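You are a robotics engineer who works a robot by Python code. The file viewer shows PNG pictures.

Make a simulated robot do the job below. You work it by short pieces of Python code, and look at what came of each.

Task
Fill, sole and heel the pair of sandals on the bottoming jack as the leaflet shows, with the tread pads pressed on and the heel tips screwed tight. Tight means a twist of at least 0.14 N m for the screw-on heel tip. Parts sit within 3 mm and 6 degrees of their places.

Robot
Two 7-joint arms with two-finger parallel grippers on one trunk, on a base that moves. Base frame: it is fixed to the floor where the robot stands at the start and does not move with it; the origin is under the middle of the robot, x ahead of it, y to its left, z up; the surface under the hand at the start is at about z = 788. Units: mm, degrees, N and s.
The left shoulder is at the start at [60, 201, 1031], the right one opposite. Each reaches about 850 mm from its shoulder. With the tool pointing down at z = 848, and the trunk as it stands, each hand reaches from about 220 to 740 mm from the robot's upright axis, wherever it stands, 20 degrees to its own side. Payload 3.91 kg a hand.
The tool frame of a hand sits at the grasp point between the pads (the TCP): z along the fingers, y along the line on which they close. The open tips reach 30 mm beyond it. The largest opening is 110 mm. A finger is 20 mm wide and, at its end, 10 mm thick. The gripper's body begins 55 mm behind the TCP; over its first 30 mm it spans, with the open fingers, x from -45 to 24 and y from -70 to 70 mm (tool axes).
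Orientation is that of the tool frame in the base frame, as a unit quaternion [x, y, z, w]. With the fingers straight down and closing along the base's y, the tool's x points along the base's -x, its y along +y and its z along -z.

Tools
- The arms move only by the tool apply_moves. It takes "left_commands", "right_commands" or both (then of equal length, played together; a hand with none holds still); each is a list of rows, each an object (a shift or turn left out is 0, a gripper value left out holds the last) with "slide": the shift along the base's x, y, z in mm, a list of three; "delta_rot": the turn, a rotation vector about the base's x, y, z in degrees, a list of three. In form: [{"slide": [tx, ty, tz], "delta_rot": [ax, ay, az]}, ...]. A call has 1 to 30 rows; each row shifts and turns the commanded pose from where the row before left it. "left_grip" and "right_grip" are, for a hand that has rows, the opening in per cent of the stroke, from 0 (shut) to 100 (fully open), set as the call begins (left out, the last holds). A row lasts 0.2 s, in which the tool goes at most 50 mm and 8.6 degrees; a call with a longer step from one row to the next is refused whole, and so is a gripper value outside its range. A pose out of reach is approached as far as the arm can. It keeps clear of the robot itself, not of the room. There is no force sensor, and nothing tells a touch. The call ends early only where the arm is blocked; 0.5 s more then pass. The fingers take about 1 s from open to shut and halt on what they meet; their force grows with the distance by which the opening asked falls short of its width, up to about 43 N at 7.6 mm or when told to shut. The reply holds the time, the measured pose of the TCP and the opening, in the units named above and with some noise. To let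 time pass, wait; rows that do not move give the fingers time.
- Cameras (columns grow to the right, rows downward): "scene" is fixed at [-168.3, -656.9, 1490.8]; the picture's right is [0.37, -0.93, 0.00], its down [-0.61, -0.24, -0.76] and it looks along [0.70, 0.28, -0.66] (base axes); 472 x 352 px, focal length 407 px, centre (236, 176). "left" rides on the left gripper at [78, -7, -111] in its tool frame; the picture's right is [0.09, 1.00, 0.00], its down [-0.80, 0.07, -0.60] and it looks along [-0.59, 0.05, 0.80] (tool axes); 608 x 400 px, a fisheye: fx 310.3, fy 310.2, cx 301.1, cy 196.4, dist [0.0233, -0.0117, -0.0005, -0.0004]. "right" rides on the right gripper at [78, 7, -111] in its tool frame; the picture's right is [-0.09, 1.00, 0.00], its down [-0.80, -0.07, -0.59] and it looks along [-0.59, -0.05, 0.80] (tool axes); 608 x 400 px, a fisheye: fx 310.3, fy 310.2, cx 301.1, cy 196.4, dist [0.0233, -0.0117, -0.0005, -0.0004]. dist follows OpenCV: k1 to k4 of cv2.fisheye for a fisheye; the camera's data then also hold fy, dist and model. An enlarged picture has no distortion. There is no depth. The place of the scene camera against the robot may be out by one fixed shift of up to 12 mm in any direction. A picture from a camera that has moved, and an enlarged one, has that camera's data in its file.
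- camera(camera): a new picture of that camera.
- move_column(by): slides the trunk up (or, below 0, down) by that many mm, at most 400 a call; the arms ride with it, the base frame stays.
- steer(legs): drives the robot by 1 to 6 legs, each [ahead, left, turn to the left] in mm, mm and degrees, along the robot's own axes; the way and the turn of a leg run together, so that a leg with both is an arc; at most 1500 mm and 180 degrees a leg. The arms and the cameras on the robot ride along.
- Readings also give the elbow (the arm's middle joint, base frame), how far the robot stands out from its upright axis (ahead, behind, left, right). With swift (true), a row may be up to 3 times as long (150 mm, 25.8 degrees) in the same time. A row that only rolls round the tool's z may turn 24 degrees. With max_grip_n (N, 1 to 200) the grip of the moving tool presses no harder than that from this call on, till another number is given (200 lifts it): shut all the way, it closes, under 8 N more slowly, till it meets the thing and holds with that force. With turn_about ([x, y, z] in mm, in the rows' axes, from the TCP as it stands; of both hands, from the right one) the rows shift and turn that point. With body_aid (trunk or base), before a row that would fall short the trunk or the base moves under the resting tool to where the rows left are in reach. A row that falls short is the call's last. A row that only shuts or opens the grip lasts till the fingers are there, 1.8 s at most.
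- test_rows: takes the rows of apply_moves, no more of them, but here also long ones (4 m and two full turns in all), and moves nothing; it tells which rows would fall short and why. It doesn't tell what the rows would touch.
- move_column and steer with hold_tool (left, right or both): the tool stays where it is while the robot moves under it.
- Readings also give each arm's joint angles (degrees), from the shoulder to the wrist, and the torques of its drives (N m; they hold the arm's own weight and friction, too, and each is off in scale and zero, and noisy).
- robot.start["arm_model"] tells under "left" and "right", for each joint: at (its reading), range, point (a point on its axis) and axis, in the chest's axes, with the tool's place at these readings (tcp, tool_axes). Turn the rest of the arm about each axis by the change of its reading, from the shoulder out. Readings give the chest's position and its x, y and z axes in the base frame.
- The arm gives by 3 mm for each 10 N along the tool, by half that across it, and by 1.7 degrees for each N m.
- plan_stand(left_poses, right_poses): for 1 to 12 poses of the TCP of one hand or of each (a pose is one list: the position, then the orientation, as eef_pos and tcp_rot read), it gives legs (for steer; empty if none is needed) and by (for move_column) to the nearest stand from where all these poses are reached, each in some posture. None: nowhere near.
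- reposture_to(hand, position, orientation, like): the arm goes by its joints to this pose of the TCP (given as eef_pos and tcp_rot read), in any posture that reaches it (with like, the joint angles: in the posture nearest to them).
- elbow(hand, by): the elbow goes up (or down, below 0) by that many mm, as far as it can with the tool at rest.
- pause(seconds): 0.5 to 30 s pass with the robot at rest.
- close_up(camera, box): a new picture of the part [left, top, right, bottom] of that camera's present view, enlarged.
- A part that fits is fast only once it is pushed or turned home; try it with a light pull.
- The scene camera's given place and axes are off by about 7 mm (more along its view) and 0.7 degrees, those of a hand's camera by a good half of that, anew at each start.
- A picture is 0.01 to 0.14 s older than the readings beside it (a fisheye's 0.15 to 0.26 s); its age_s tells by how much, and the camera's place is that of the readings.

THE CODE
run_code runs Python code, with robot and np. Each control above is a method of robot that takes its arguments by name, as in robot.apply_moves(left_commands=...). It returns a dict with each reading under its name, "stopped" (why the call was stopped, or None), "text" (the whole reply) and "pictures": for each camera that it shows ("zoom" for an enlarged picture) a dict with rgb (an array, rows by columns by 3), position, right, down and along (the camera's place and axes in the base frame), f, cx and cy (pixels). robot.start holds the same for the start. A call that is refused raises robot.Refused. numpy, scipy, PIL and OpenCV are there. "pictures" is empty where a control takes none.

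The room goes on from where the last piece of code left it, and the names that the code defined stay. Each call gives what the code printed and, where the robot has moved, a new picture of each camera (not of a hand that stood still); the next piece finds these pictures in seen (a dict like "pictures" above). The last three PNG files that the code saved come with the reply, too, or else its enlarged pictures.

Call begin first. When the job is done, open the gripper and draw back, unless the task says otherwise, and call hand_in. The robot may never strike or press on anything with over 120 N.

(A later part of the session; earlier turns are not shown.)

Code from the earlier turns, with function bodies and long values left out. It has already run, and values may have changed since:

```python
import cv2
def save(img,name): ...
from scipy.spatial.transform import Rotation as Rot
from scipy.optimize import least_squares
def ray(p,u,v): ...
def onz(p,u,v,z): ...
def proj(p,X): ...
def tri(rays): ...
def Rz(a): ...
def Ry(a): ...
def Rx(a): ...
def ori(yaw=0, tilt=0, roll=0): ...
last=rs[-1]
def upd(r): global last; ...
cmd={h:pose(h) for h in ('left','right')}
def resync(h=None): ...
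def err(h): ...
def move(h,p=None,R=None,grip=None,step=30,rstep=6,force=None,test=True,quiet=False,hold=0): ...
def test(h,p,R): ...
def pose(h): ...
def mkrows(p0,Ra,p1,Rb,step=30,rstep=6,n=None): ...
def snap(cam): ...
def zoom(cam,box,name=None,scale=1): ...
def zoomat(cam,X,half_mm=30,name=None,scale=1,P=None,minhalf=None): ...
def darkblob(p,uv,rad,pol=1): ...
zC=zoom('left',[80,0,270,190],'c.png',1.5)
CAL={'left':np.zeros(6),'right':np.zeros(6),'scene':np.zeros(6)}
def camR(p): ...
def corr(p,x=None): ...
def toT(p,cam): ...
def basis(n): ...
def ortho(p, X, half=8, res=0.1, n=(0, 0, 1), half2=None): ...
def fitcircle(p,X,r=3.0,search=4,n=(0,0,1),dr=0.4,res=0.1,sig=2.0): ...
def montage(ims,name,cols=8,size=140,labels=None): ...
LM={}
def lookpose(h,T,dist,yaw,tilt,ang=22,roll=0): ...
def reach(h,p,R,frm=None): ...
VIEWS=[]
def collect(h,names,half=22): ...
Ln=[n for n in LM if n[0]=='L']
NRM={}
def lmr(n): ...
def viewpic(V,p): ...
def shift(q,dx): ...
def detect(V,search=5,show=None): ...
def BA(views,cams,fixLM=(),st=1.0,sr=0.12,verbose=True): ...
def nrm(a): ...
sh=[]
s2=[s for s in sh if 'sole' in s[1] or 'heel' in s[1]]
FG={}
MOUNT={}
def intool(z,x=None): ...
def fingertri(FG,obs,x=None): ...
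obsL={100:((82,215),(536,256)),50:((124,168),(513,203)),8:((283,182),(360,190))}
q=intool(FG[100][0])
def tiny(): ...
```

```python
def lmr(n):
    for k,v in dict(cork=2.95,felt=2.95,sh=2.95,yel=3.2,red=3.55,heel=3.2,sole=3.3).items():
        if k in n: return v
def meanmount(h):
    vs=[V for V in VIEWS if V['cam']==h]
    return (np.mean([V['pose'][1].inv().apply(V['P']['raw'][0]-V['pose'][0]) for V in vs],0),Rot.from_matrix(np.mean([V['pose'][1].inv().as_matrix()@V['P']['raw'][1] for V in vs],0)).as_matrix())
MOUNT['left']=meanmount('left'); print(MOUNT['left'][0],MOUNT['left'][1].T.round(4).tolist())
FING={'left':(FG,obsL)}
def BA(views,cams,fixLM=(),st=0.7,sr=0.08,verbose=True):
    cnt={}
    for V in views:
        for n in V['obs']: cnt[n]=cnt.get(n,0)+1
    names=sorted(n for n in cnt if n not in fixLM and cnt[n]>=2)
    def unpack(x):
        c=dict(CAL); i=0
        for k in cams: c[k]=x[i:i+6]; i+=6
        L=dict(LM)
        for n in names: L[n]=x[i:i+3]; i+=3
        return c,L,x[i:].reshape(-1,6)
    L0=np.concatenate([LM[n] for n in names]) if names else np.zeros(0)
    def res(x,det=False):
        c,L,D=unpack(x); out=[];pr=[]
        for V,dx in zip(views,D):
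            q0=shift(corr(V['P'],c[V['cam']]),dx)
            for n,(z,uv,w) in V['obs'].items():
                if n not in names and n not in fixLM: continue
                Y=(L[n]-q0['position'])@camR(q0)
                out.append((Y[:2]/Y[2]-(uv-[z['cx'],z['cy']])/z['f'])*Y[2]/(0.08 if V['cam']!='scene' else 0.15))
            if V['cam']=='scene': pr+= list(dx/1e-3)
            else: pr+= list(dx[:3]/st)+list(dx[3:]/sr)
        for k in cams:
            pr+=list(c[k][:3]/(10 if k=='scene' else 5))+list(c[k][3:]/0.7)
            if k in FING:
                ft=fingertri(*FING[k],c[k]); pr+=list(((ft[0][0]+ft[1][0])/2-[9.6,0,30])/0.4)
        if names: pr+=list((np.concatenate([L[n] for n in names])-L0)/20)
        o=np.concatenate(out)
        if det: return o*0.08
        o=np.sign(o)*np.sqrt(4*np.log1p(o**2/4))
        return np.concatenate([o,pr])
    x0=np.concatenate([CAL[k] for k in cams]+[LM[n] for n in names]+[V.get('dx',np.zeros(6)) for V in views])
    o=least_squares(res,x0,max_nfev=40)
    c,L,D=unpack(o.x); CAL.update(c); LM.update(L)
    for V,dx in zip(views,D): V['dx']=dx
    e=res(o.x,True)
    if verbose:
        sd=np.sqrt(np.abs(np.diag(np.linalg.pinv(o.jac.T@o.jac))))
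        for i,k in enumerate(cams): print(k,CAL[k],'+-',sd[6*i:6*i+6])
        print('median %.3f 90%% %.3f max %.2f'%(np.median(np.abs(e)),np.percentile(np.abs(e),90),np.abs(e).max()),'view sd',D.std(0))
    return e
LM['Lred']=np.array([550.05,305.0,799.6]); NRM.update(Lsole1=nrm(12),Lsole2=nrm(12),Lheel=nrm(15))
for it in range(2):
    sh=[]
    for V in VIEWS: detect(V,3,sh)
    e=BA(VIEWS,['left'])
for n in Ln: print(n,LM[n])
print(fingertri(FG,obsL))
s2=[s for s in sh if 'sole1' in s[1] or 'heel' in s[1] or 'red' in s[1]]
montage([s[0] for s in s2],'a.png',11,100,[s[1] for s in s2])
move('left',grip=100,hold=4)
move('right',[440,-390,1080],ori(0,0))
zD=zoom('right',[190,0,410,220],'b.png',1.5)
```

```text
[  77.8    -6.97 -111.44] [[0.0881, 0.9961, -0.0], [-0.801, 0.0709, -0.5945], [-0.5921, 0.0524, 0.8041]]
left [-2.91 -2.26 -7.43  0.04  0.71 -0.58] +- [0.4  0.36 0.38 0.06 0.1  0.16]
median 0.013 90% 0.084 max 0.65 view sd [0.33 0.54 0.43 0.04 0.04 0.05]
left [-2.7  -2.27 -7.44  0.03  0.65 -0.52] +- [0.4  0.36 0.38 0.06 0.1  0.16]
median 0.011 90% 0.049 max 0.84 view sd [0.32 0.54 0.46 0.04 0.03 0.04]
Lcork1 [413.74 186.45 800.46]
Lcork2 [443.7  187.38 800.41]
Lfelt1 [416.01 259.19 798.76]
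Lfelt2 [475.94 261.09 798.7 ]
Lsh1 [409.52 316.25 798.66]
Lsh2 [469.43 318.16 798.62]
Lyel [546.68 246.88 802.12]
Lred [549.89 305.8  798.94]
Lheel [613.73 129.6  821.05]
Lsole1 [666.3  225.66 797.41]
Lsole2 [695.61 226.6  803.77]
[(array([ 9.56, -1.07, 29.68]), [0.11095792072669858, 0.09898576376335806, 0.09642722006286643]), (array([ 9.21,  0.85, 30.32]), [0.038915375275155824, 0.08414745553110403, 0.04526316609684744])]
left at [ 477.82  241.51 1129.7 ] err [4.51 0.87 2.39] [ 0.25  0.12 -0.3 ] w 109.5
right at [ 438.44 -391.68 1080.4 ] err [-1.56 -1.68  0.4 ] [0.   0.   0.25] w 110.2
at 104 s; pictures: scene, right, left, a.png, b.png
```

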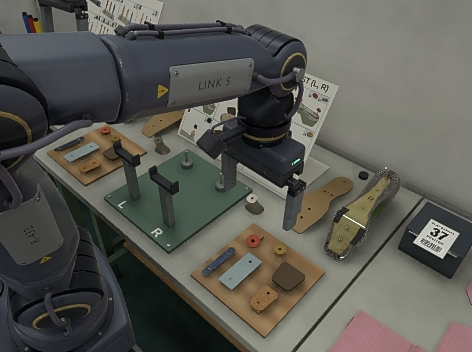

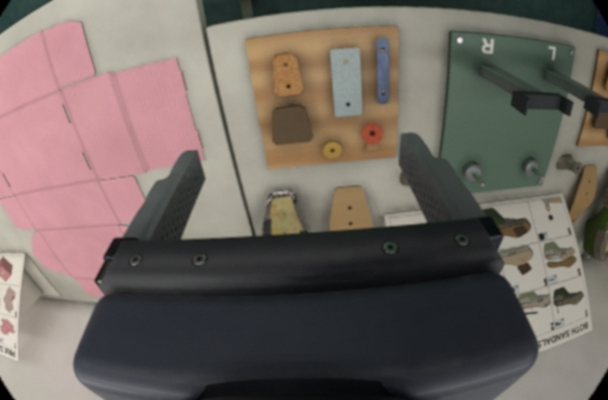

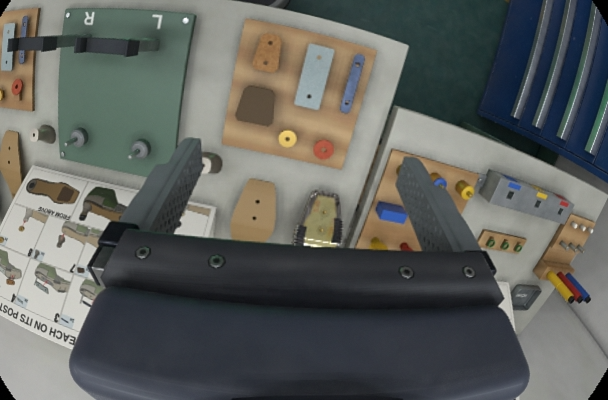

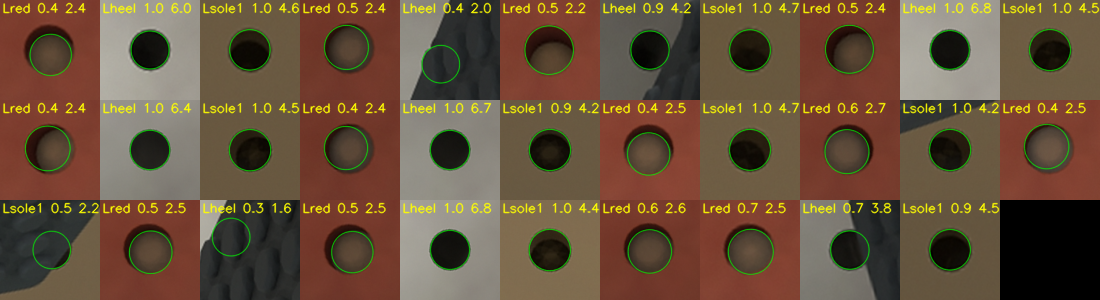

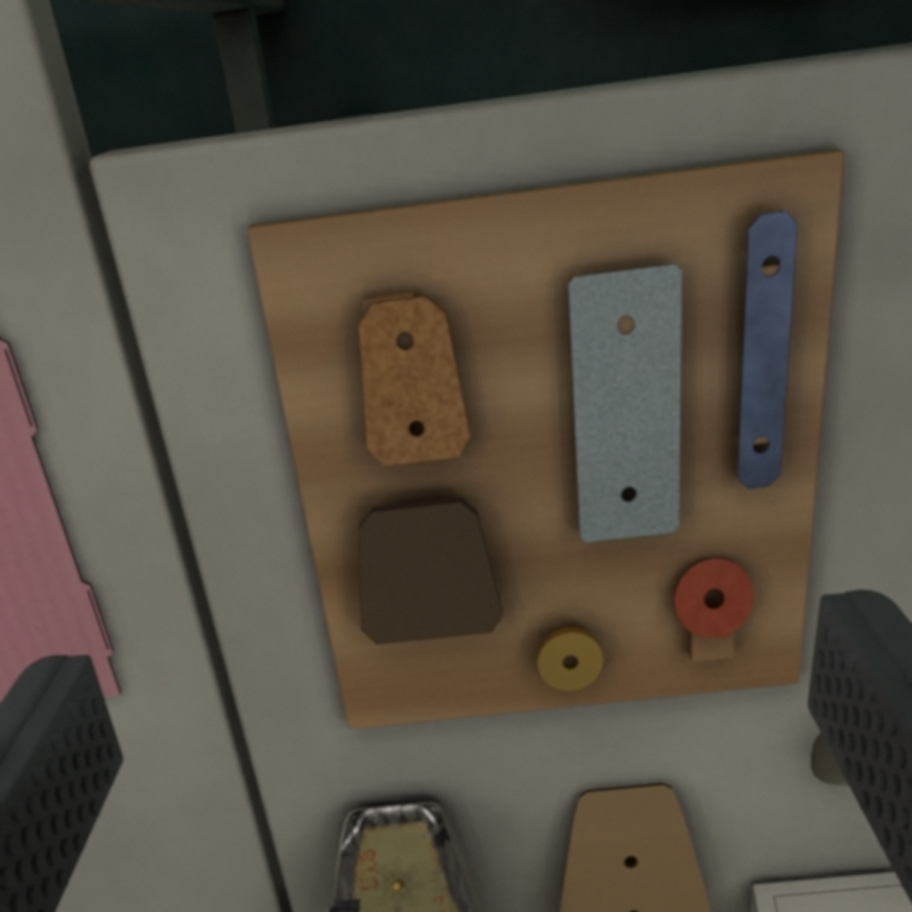

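```python
def lmr(n):
    for k,v in dict(cork=3.0,felt=3.0,sh=3.0,yel=3.25,red=4.0,heel=3.25,sole=3.35).items():
        if k in n: return v
for n,(zz,u,v,h) in dict(Rcork1=(zD,405,340,800.4),Rcork2=(zD,416,428,800.4),Rfelt1=(zD,625,324,798.7),Rfelt2=(zD,628,494,798.7),Rsh1=(zD,771,265,798.6),Rsh2=(zD,761,444,798.6),Ryel=(zD,570,662,802),Rred=(zD,714,598,800),Rsole1=(zD,631,862,797.4)).items():
    LM[n]=onz(zz,u/1.5,v/1.5,h); print(n,LM[n])
LM['Rsole2']=LM['Rsole1']+[29.3,0,6.4]
LM['Rheel']=onz(corr(zC),222/1.5,776/1.5,821); print(LM['Rheel'])
NRM.update(Rsole1=nrm(12),Rsole2=nrm(12),Rheel=nrm(15))
Rn=[n for n in LM if n[0]=='R']
# keep the commanded pose estimate tied to the readings on long moves
_move=move
def go(h,p=None,R=None,fix=True,**kw):
    p=cmd[h][0] if p is None else np.asarray(p,float); R=cmd[h][1] if R is None else R
    pm,Rm=pose(h); a=0.6
    cmd[h]=(cmd[h][0]+a*(pm-cmd[h][0]),Rot.from_rotvec(a*(Rm*cmd[h][1].inv()).as_rotvec())*cmd[h][1])
    return move(h,p,R,**kw)
T=np.array([510,-385,800.])
plan=[(400,0,0),(330,0,-20),(330,0,15),(330,35,0),(330,70,0),(330,70,-20),(330,-35,0),(330,-70,0),(330,-70,-20),(280,0,-10),(280,30,-10),(280,-30,-10),(450,-10,-10)]
for d,y,t in plan:
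    p,R=lookpose('right',T,d,y,t); ok,tx=reach('right',p,R)
    if not ok: print(d,y,t,tx[:200]); continue
    go('right',p,R); V=collect('right',Rn)
FGR={}
for g in (100,50,8):
    r=move('right',grip=g,hold=6,quiet=True)
    FGR[g]=(zoom('right',[170,100,430,260] if g==100 else [220,100,380,260]),pose('right'),last['right_gripper_width'])
move('right',grip=100,hold=4)
save(np.hstack([FGR[100][0]['rgb'],FGR[50][0]['rgb']]),'b.png'); save(FGR[8][0]['rgb'],'c.png')
```

```text
Rcork1 [ 443.02 -412.02  800.4 ]
Rcork2 [ 472.61 -411.42  800.4 ]
Rfelt1 [ 444.52 -336.8   798.7 ]
Rfelt2 [ 503.65 -335.14  798.7 ]
Rsh1 [ 430.38 -288.78  798.6 ]
Rsh2 [ 489.17 -287.11  798.6 ]
Ryel [ 570.59 -358.49  802.  ]
Rred [ 547.95 -300.9   800.  ]
Rsole1 [ 681.92 -331.61  797.4 ]
[ 628.07 -215.61  821.  ]
right at [ 437.68 -392.21 1058.7 ] err [-0.47 -0.21 -1.17] [-0.02  0.11 -0.33] w 110.2
right at [ 534.96 -390.72  998.1 ] err [ 1.14  1.28 -0.72] [-0.05 -0.16  0.04] w 110.2
right at [ 416.18 -392.52  976.7 ] err [ 0.71 -0.52  0.18] [-0.08 -0.12  0.18] w 110.2
right at [ 476.11 -417.47  995.3 ] err [-0.54 -0.57  0.33] [0.1  0.06 0.26] w 110.2
right at [ 501.62 -429.77  994.4 ] err [ 0.65  0.49 -0.57] [-0.09  0.4   0.3 ] w 110.2
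right at [ 527.43 -363.54 1000.2 ] err [2.71 1.47 1.38] [-0.09 -0.07 -0.02] w 110.2
right at [ 467.82 -365.07  995.  ] err [-0.8  -0.51  0.03] [ 0.24  0.09 -0.14] w 110.2
right at [ 486.27 -345.03  994.5 ] err [-1.55 -0.5  -0.47] [-0.05 -0.1  -0.19] w 110.2
right at [ 510.08 -410.93  999.8 ] err [-1.49 -1.16  0.98] [-0.04 -0.26 -0.03] w 110.2
right at [ 510.94 -392.29  951.4 ] err [ 1.62 -0.29  0.38] [-0.15  0.37  0.42] w 110.2
right at [ 510.88 -391.89  951.3 ] err [-2.03 -0.49  0.28] [ 0.22 -0.27 -0.12] w 110.2
right at [ 507.5  -391.01  949.9 ] err [ 1.58 -0.29 -1.12] [ 0.06  0.32 -0.26] w 110.2
right at [ 473.27 -385.65 1120.4 ] err [-0.04 -0.01  3.09] [ 0.14 -0.31  0.35] w 110.2
right at [ 474.11 -385.85 1119.9 ] err [ 0.8  -0.21  2.59] [ 0.24 -0.29  0.2 ] w 110.1
at 144 s; pictures: scene, right, b.png, c.png
```

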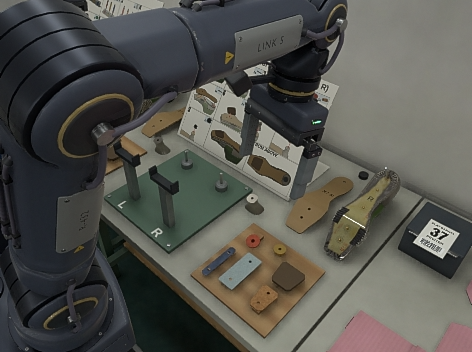

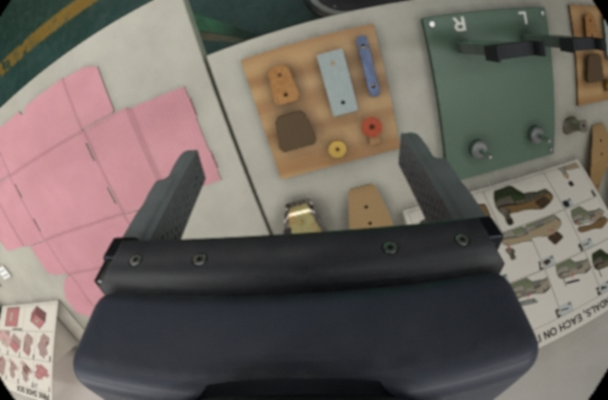

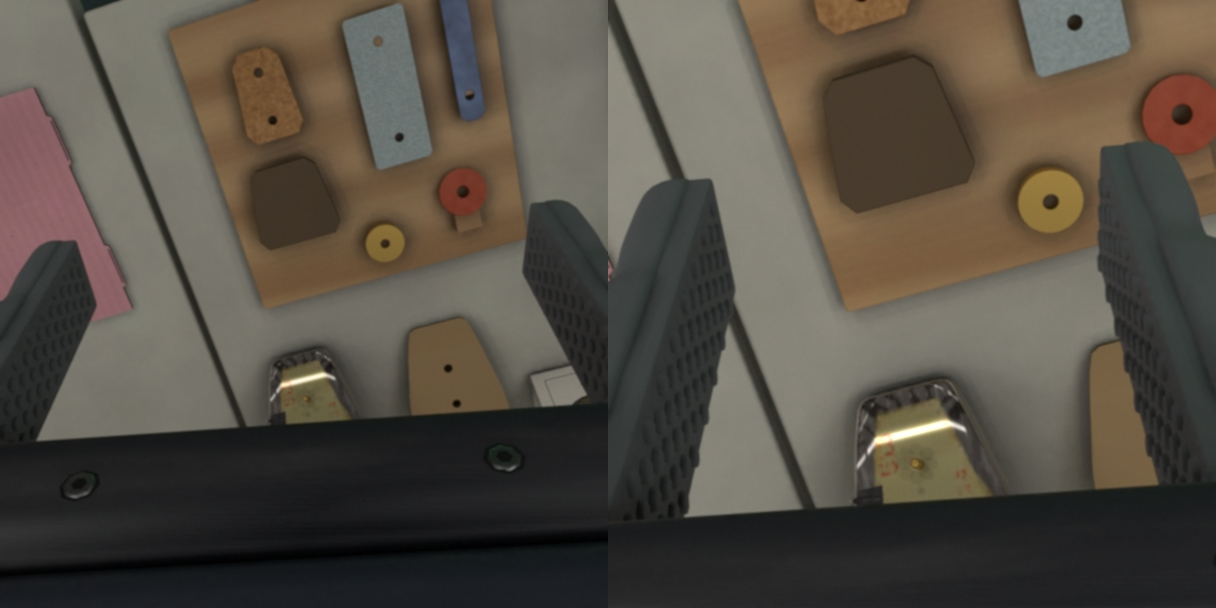

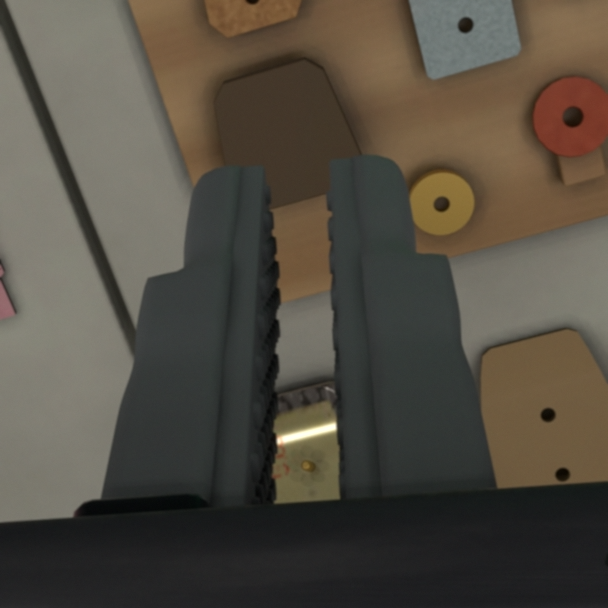

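```python
MOUNT['right']=meanmount('right'); print(MOUNT['right'][0])
obsR={100:((75,240),(531,203)),50:((711-608,179),(1101-608,147)),8:((262,167),(331,160))}
print('nominal',fingertri(FGR,obsR,np.zeros(6)))
FING['right']=(FGR,obsR)
VR=[V for V in VIEWS if V['cam']=='right']; VL=[V for V in VIEWS if V['cam']=='left']
for s in (7,4,2):
    sh=[]
    for V in VR: detect(V,s,sh)
    print([len(V['obs']) for V in VR])
    e=BA(VR,['right'])
for V in VL: detect(V,2)
e=BA(VL,['left'])
for n in Rn+['Lred']: print(n,LM[n])
print(fingertri(FGR,obsR))
montage([s[0] for s in sh[:44]],'a.png',11,100,[s[1] for s in sh[:44]])
```

```text
[  78.27    6.89 -111.72]
nominal [(array([ 6.4 , -1.96, 35.96]), [0.09289828609041412, 0.05588337705642806, 0.10441373127224242]), (array([ 6.08, -0.18, 36.89]), [0.042017429778048114, 0.02306001230639276, 0.01895907462063779])]
[8, 8, 9, 7, 8, 7, 7, 9, 10, 8, 6, 7, 10]
right [-0.48  1.59 -7.06  0.11  0.48  0.07] +- [0.36 0.38 0.38 0.06 0.1  0.17]
median 0.017 90% 0.051 max 0.21 view sd [0.41 0.43 0.52 0.02 0.03 0.05]
[9, 8, 9, 7, 8, 7, 8, 9, 10, 7, 6, 8, 10]
right [-0.52  1.6  -7.05  0.11  0.51  0.01] +- [0.35 0.38 0.38 0.06 0.09 0.17]
median 0.013 90% 0.056 max 0.25 view sd [0.38 0.43 0.51 0.02 0.03 0.05]
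[8, 8, 9, 7, 8, 7, 8, 9, 10, 7, 6, 8, 10]
right [-0.53  1.61 -7.06  0.11  0.52 -0.01] +- [0.35 0.38 0.38 0.06 0.09 0.17]
median 0.013 90% 0.046 max 0.27 view sd [0.37 0.43 0.52 0.02 0.03 0.05]
left [-2.56 -2.28 -7.43  0.03  0.61 -0.47] +- [0.38 0.35 0.38 0.05 0.1  0.15]
median 0.010 90% 0.044 max 0.19 view sd [0.31 0.54 0.45 0.04 0.03 0.04]
Rheel [ 629.15 -216.43  819.38]
Rcork1 [ 440.87 -408.87  798.71]
Rcork2 [ 470.92 -407.89  798.94]
Rfelt1 [ 442.22 -331.78  797.03]
Rfelt2 [ 502.33 -329.84  797.04]
Rsh1 [ 427.66 -283.02  796.99]
Rsh2 [ 487.74 -281.04  796.88]
Ryel [ 570.5  -353.57  800.5 ]
Rred [ 549.18 -294.17  795.35]
Rsole1 [ 683.65 -325.91  795.94]
Rsole2 [ 713.01 -324.94  802.38]
Lred [549.99 305.71 800.41]
[(array([ 9.17, -0.82, 30.01]), [0.04644926625032606, 0.034846109494223926, 0.059922155865161746]), (array([ 9.43,  1.02, 30.  ]), [0.08832083342020552, 0.03448306357853939, 0.06341002289463209])]
at 144 s; pictures: a.png
```

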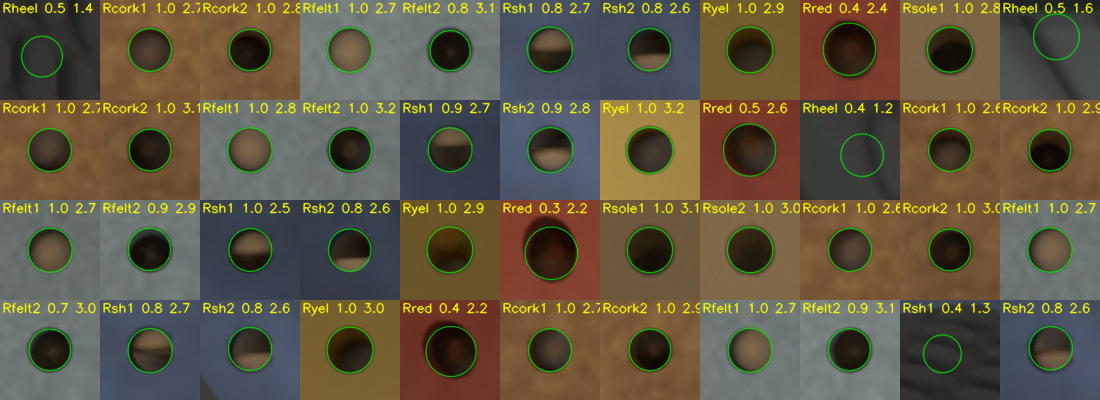

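```python
go('right',[420,-480,1180],ori(-20,0))
go('left',[520,60,1060],ori(-45,-5))
upd(robot.pause(seconds=0.6))
Ps=snap('scene'); VS={'cam':'scene','P':Ps,'z':{}}
for n in Ln+Rn:
    VS['z'][n]=zoomat('scene',LM[n],25,P=Ps,minhalf=25)
sh=[]; detect(VS,10,sh)
montage([s[0] for s in sh],'a.png',11,100,[s[1] for s in sh])
J1=zoom('left',[180,0,420,240],'b.png',1.5)
```

```text
right at [ 419.58 -478.19 1178.3 ] err [-0.42  1.81 -1.7 ] [ 0.11  0.   -0.16] w 110.1
left at [ 519.02   61.52 1058.9 ] err [-0.98  1.52 -1.1 ] [-0.03 -0.16  0.59] w 109.5
at 149 s; pictures: scene, right, left, a.png, b.png
```

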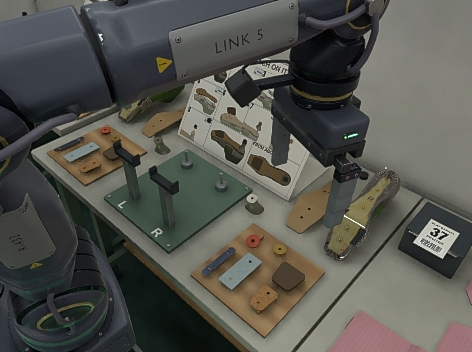

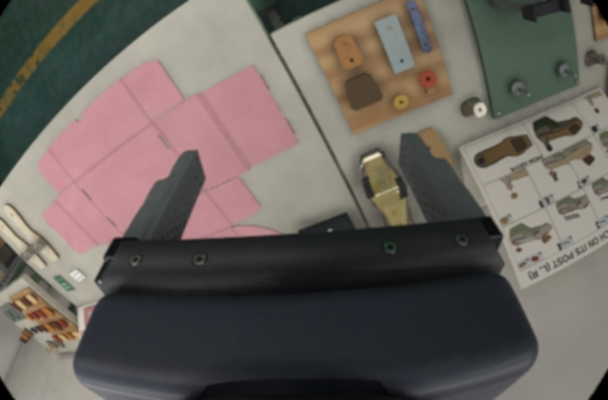

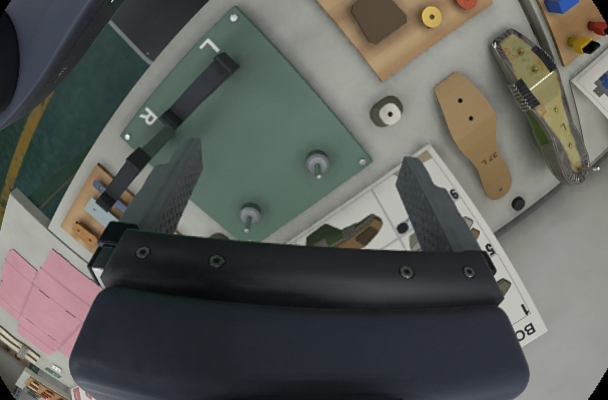

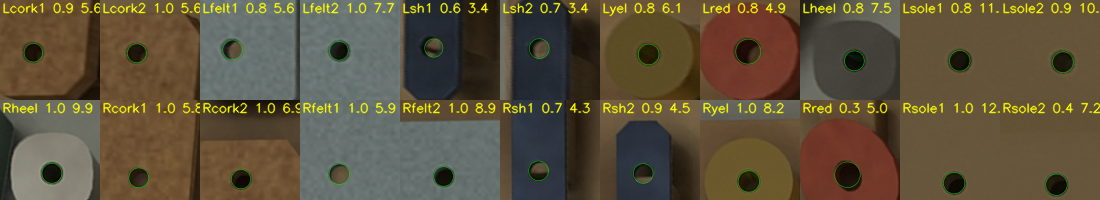

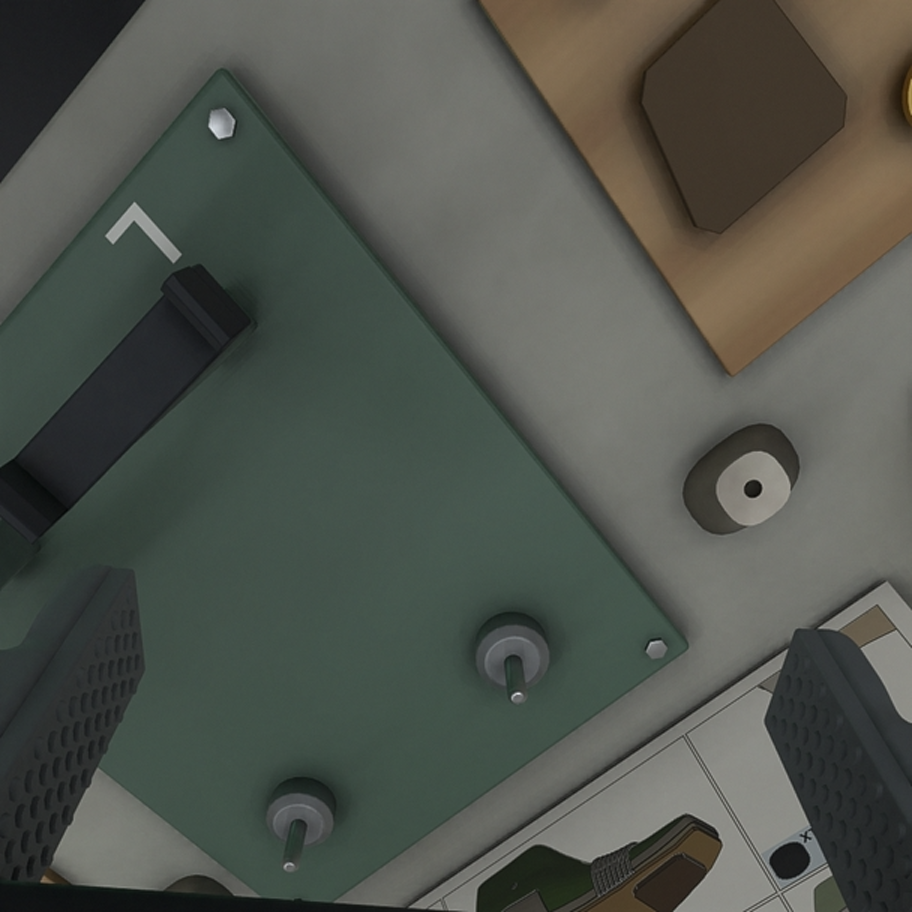

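```python
VS['obs'].pop('Rred',None);VS['obs'].pop('Rsole2',None)
e=BA([VS],['scene'],fixLM=list(LM)); print(dict(zip(VS['obs'],e.reshape(-1,2).round(2).tolist())))
postL=np.array([606,0,840.]);postR=np.array([608,-120,840.])
def look(h,names_pts,half=30):
    P=snap(h); return [zoomat(h,X,half,P=P) for X in names_pts]
JV=[]
cradL=np.array([435,-2,920.]); cradR=np.array([437,-122,920.])
JV.append(look('left',[postL,postR],35))
go('left',[540,-50,1030],ori(0,10)); upd(robot.pause(seconds=0.6))
JV.append(look('left',[postL,postR],35))
JV.append(look('scene',[postL,postR],35))
def grid(im,step=50):
    im=im.copy()
    for x in range(0,im.shape[1],step):
        cv2.line(im,(x,0),(x,6),(255,255,0),1); cv2.putText(im,str(x),(x+2,16),cv2.FONT_HERSHEY_SIMPLEX,0.33,(255,255,0),1)
    for y in range(0,im.shape[0],step):
        cv2.line(im,(0,y),(6,y),(255,255,0),1); cv2.putText(im,str(y),(8,y+4),cv2.FONT_HERSHEY_SIMPLEX,0.33,(255,255,0),1)
    return im
for i,nm in enumerate('abc'): save(np.hstack([z['rgb'] for z in JV[i]]),nm+'.png'); print([z['rgb'].shape for z in JV[i]])
```

```text
scene [ 2.35  7.87 -0.82  0.72  0.08 -1.08] +- [0.47 0.52 0.4  0.03 0.03 0.02]
median 0.047 90% 0.140 max 0.29 view sd [0. 0. 0. 0. 0. 0.]
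{'Lcork1': [0.07, -0.05], 'Lcork2': [0.04, -0.02], 'Lfelt1': [0.06, -0.04], 'Lfelt2': [0.04, 0.09], 'Lsh1': [-0.07, -0.29], 'Lsh2': [-0.05, -0.05], 'Lyel': [0.01, 0.02], 'Lred': [-0.0, 0.1], 'Lheel': [-0.01, -0.09], 'Lsole1': [0.0, 0.04], 'Lsole2': [-0.0, 0.04], 'Rheel': [-0.21, -0.04], 'Rcork1': [0.15, 0.04], 'Rcork2': [0.14, -0.01], 'Rfelt1': [0.02, 0.06], 'Rfelt2': [-0.0, 0.05], 'Rsh1': [-0.13, 0.1], 'Rsh2': [-0.1, 0.04], 'Ryel': [0.02, -0.11], 'Rsole1': [-0.07, -0.19]}
left at [ 540.61  -50.17 1031.5 ] err [ 0.61 -0.17  1.5 ] [ 0.14 -0.15 -0.05] w 109.5
[(608, 608, 3), (608, 608, 3)]
[(608, 608, 3), (608, 608, 3)]
[(352, 472, 3), (352, 472, 3)]
at 151 s; pictures: scene, left, a.png, b.png, c.png
```

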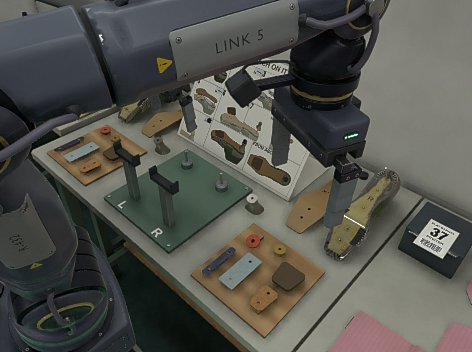

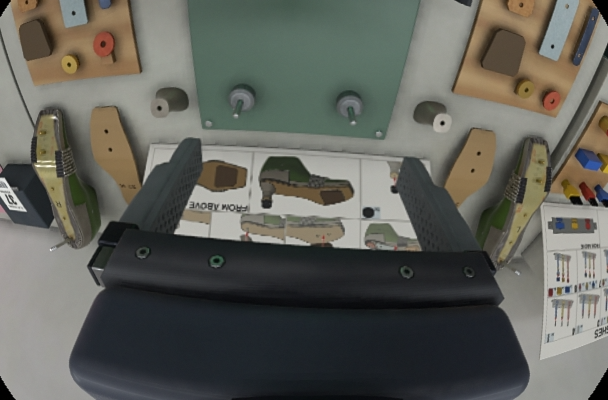

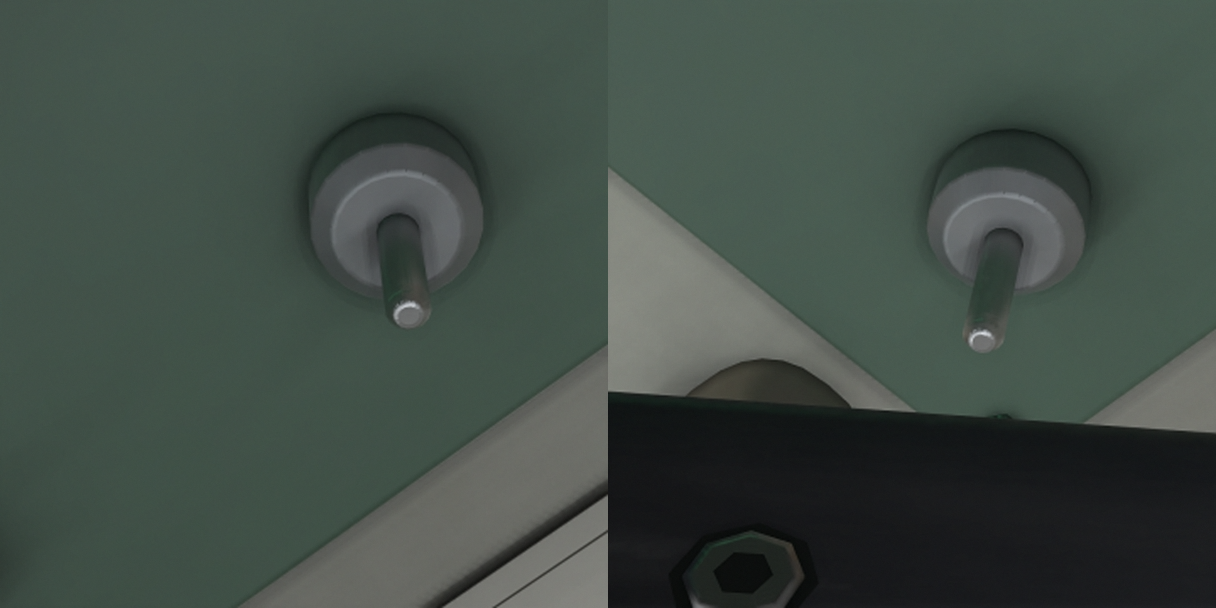

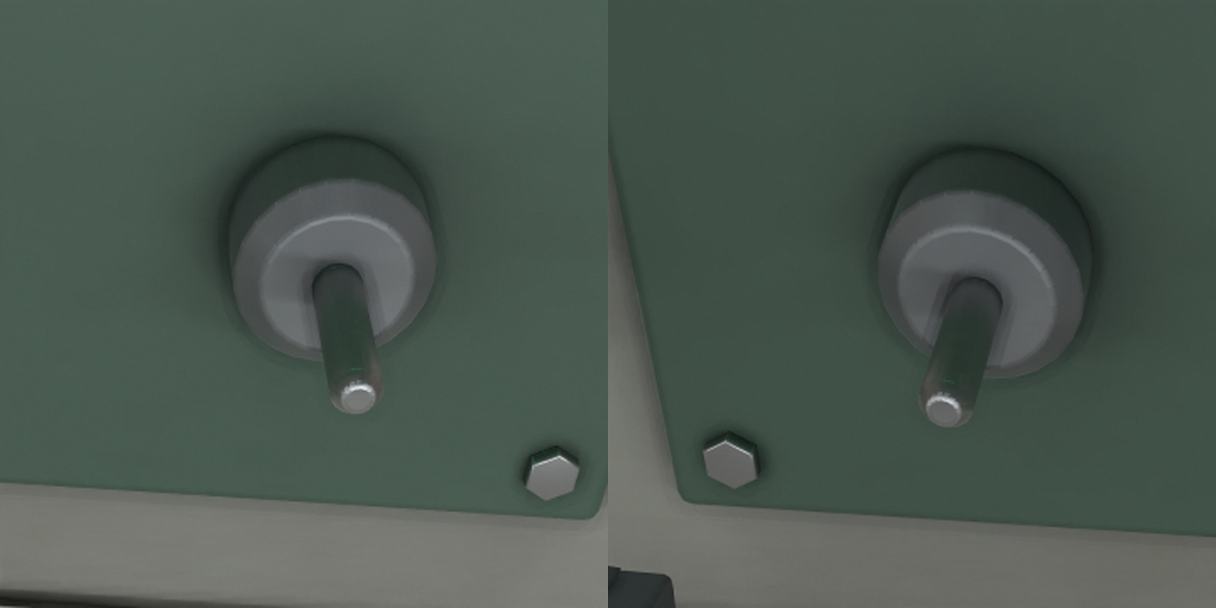

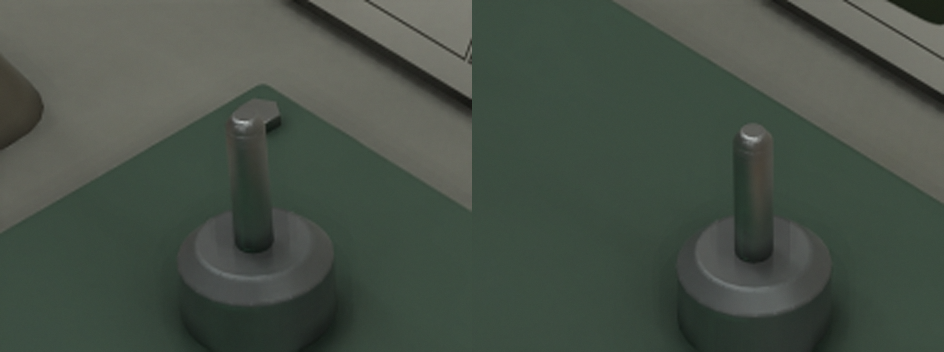

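```python
def T3(*a): 
    X,e=tri([ray(p,u,v) for p,u,v in a]); print(X,np.round(e,2)); return X
postL=T3((JV[0][0],408,316),(JV[1][0],357,399),(JV[2][0],245,117))
postR=T3((JV[0][1],982-608,342),(JV[1][1],943-608,411),(JV[2][1],752-472,130))
colL=T3((JV[0][0],396,232),(JV[1][0],338,285),(JV[2][0],254,243))
colR=T3((JV[0][1],1005-608,247),(JV[1][1],977-608,297),(JV[2][1],754-472,253))
print('pin dia',np.linalg.norm(onz(JV[1][0],313,285,colL[2])-onz(JV[1][0],364,285,colL[2])))
go('left',[470,-60,1060],ori(0,-10)); upd(robot.pause(seconds=0.6))
C1=zoom('left',[170,20,430,200],'a.png',1.5)
C2=zoom('scene',[105,135,190,200],'b.png',2)
```

```text
[618.73  12.41 840.61] [0.37 0.62 0.53]
[ 622.47 -117.45  841.13] [0.61 0.78 0.57]
[618.4   12.54 808.85] [0.32 0.46 0.51]
[ 622.71 -117.7   808.72] [0.68 0.89 0.29]
pin dia 7.999435895376919
left at [ 469.96  -61.67 1059.2 ] err [-0.04 -1.67 -0.8 ] [ 0.01 -0.05 -0.06] w 109.5
at 153 s; pictures: scene, left, a.png, b.png
```

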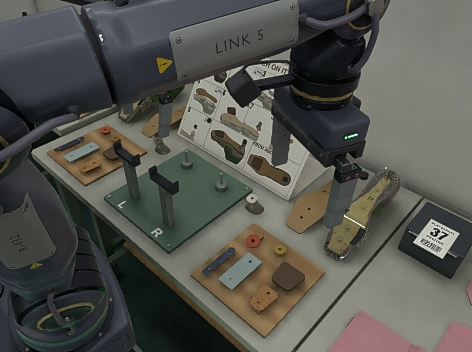

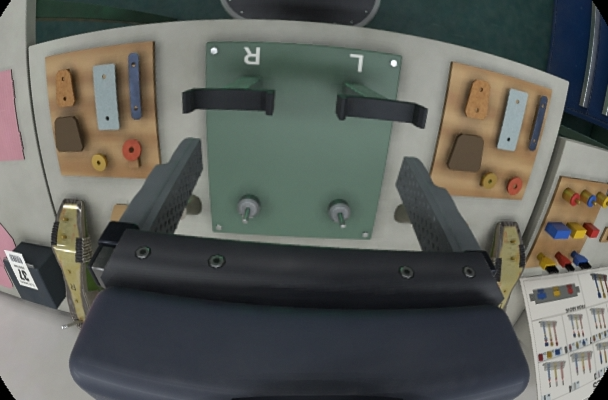

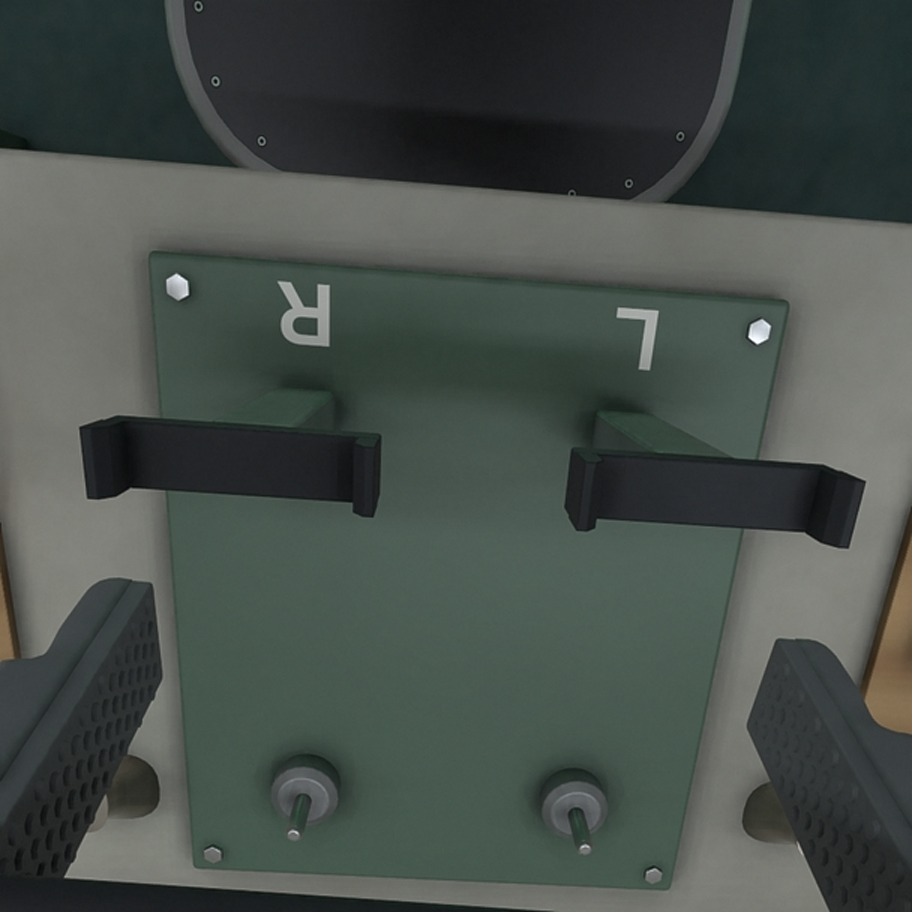

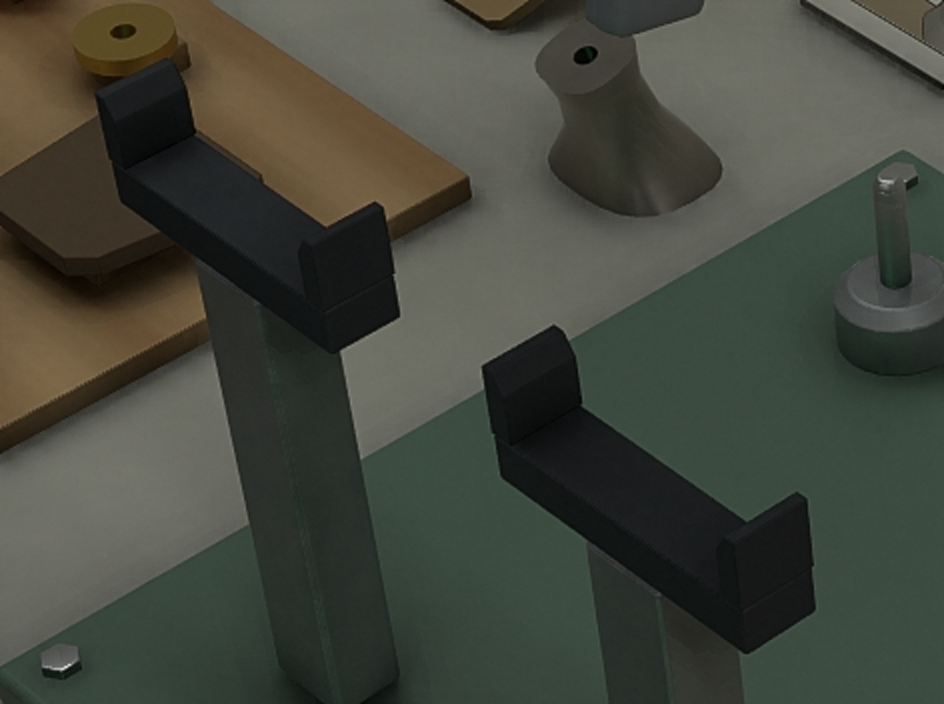

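```python
def TT(*a): return T3(*[(p,u/s,v/s) for p,s,u,v in a])
a=TT((C1,1.5,806,531),(C2,2,196,135)); b=TT((C1,1.5,820,465),(C2,2,124,169)); TT((C1,1.5,849,547),(C2,2,167,58));TT((C1,1.5,865,481),(C2,2,97,94)); TT((C1,1.5,353,501),(C2,2,582,405))
zf=a[2]
for uv in [(596,519),(600,452),(353,501),(130,488),(122,420)]: print(uv,onz(C1,uv[0]/1.5,uv[1]/1.5,zf))
go('left',[600,200,1080],ori(0,5))
go('left',[680,270,1050],ori(0,5)); upd(robot.pause(seconds=0.6))
P=snap('left'); A1=zoom('left',[180,30,420,270],'a.png',1.5)
p,R=lookpose('left',[760,300,830],330,70,20); print(p,reach('left',p,R))
```

```text
[456.04  38.86 923.36] [0.21 0.21]
[437.44  37.21 924.85] [0.17 0.17]
[456.04  44.73 940.45] [0.21 0.21]
[438.48  44.01 940.25] [0.24 0.24]
[459.53 -92.25 924.45] [0.57 0.57]
(596, 519) [458.66 -22.8  923.36]
(600, 452) [440.31 -24.74 923.36]
(353, 501) [460.28 -92.55 923.36]
(130, 488) [ 462.7  -154.99  923.36]
(122, 420) [ 444.7  -156.05  923.36]
left at [ 599.67  199.9  1078.4 ] err [-0.33 -0.1  -1.6 ] [-0.04 -0.03 -0.22] w 109.5
left at [ 678.68  270.11 1048.9 ] err [-1.32  0.11 -1.1 ] [-0.07  0.08 -0.22] w 109.5
[715.95 199.45 997.61] (True, 'every row is in reach')
at 158 s; pictures: scene, left, a.png
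```

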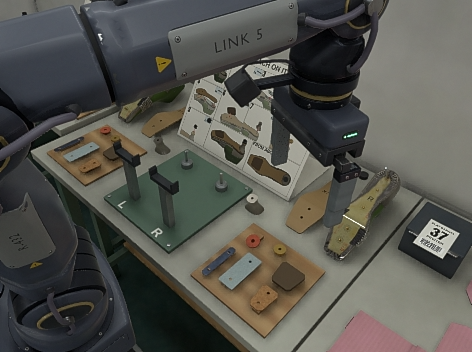

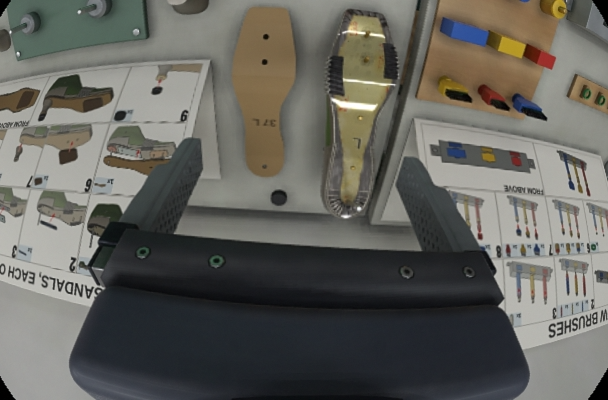

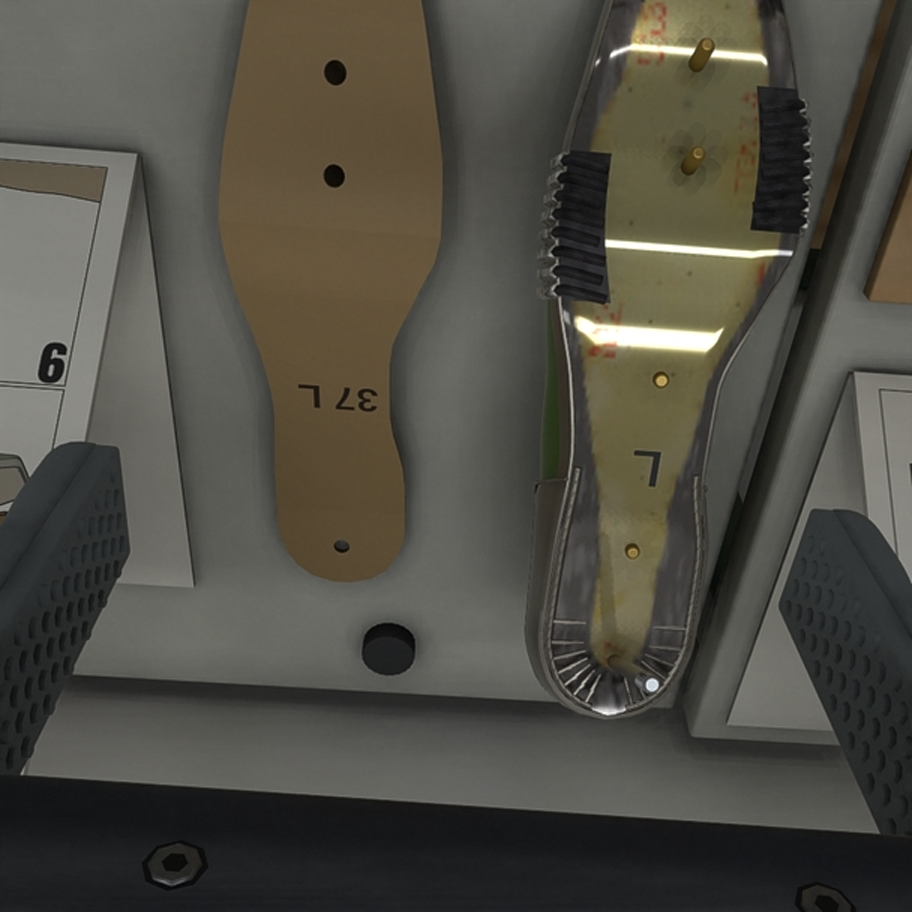

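```python
go('left',[640,200,990],ori(40,15)); upd(robot.pause(seconds=0.6))
A2=zoomat('left',[760,305,840],125,'a.png',1.5)
go('left',[600,380,990],ori(-20,20)); upd(robot.pause(seconds=0.6))
A3=zoomat('left',[760,305,840],125,'b.png',1.5)
S0=toT(robot.start['pictures']['scene'],'scene')
```

```text
left at [640.66 203.06 991.8 ] err [0.66 3.06 1.8 ] [ 0.2   0.13 -0.05] w 109.5
left at [602.08 381.95 988.2 ] err [ 2.08  1.95 -1.8 ] [-0.08 -0.15 -0.36] w 109.5
at 164 s; pictures: scene, left, a.png, b.png
```

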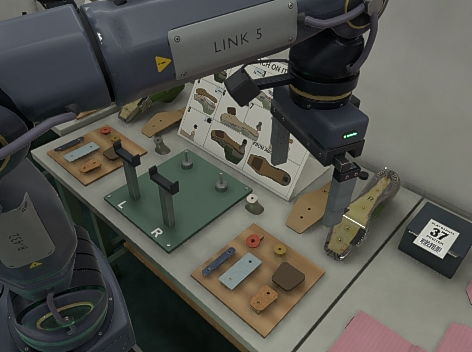

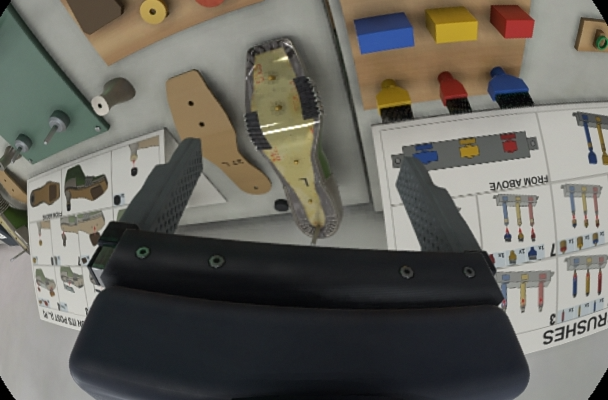

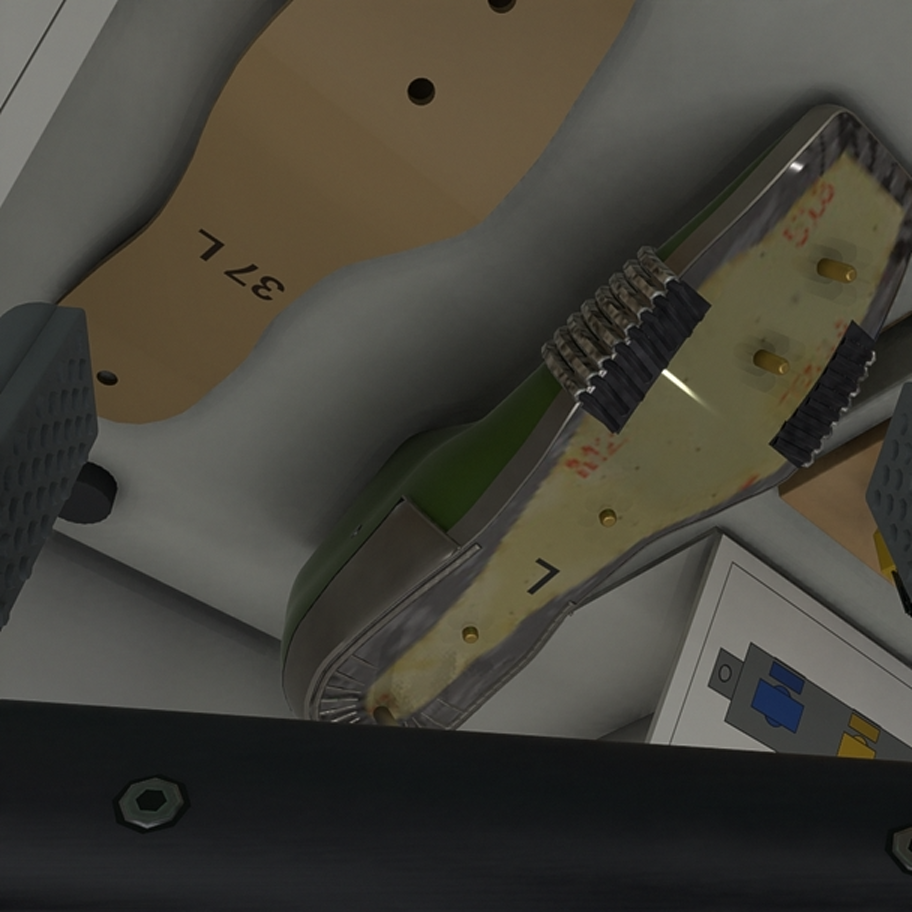

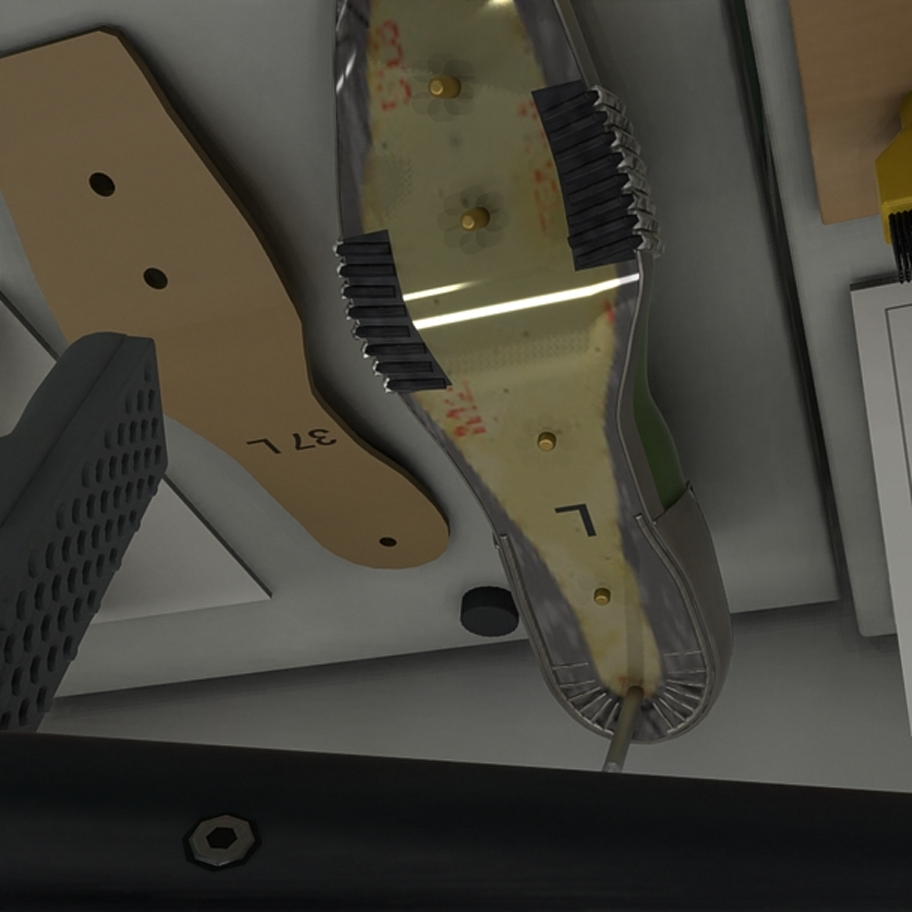

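```python
s=1.5
print('fore1 tip');f1=TT((A1,s,708,44),(A2,s,851,274),(A3,s,436,86))
print('fore2 tip');f2=TT((A1,s,698,153),(A2,s,783,367),(A3,s,468,221))
print('fore1 base');TT((A1,s,697,64),(A2,s,826,267),(A3,s,451,88))
print('fore2 base');TT((A1,s,689,167),(A2,s,762,358),(A3,s,481,217))
print('sh1');s1=TT((A1,s,661,380),(A2,s,610,519),(A3,s,546,442))
print('sh2');s2=TT((A1,s,633,552),(A2,s,473,636),(A3,s,601,597))
print('spindle base');sb=TT((A1,s,616,662),(A2,s,380,713),(A3,s,634,694))
print('counter corner -v top');TT((A1,s,580,468),(A2,s,480,546),(A3,s,504,535))
print('counter corner +v top');TT((A1,s,696,476),(A2,s,570,603),(A3,s,640,515))
print('counter corner -v low');TT((A1,s,538,484),(A2,s,403,498))
print('strap -v rear in');TT((A1,s,609,303),(A2,s,617,433),(A3,s,451,386))
print('strap -v front in');TT((A1,s,611,154),(A2,s,711,306),(A3,s,387,230))
print('strap +v rear in');TT((A1,s,752,229),(A2,s,771,445),(A3,s,576,270))
print('sole hole3');h3=TT((A1,s,342,546),(A2,s,107,378),(A3,s,388,542))
print('sole hole2');TT((A1,s,334,176),(A2,s,421,91),(A3,s,155,279))
print('tip top');tipL=TT((A1,s,388,654),(A3,s,489,618))
print('leaflet foot (table)');TT((A1,s,193,586),(A3,s,271,597))
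print('toe');print(onz(A2,835/s,106/s,790))
go('left',[600,300,1050],ori(0,25)); upd(robot.pause(seconds=0.6))
A4=zoomat('left',[780,305,860],135,'a.png',1.5)
```

```text
fore1 tip
[641.2  334.42 824.79] [0.82 0.59 0.44]
fore2 tip
[665.85 335.14 841.97] [0.65 0.48 0.34]
fore1 base
[647.92 334.73 815.99] [0.55 0.58 0.51]
fore2 base
[671.98 335.63 833.55] [0.45 0.42 0.35]
sh1
[729.57 337.24 857.67] [0.42 0.24 0.24]
sh2
[787.82 339.09 871.08] [0.65 0.22 0.46]
spindle base
[831.19 340.23 881.16] [1.18 0.64 0.62]
counter corner -v top
[761.73 316.04 862.67] [0.66 0.37 0.35]
counter corner +v top
[761.57 356.23 861.86] [0.64 0.52 0.18]
counter corner -v low
[789.14 307.93 832.13] [0.62 0.62]
strap -v rear in
[709.21 316.65 851.09] [0.58 0.5  0.43]
strap -v front in
[671.27 311.54 832.68] [0.59 0.43 0.33]
strap +v rear in
[684.6  356.56 843.93] [0.58 0.39 0.28]
sole hole3
[860.45 231.28 784.57] [0.62 0.42 0.31]
sole hole2
[695.38 226.04 803.53] [0.59 0.45 0.51]
tip top
[919.14 256.22 789.24] [0.24 0.24]
leaflet foot (table)
[893.11 162.27 781.91] [0.26 0.26]
toe
[625.08 310.11 790.  ]
left at [ 602.73  302.18 1050.5 ] err [2.73 2.18 0.5 ] [-0.02 -0.07  0.19] w 109.5
at 166 s; pictures: scene, left, a.png
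```

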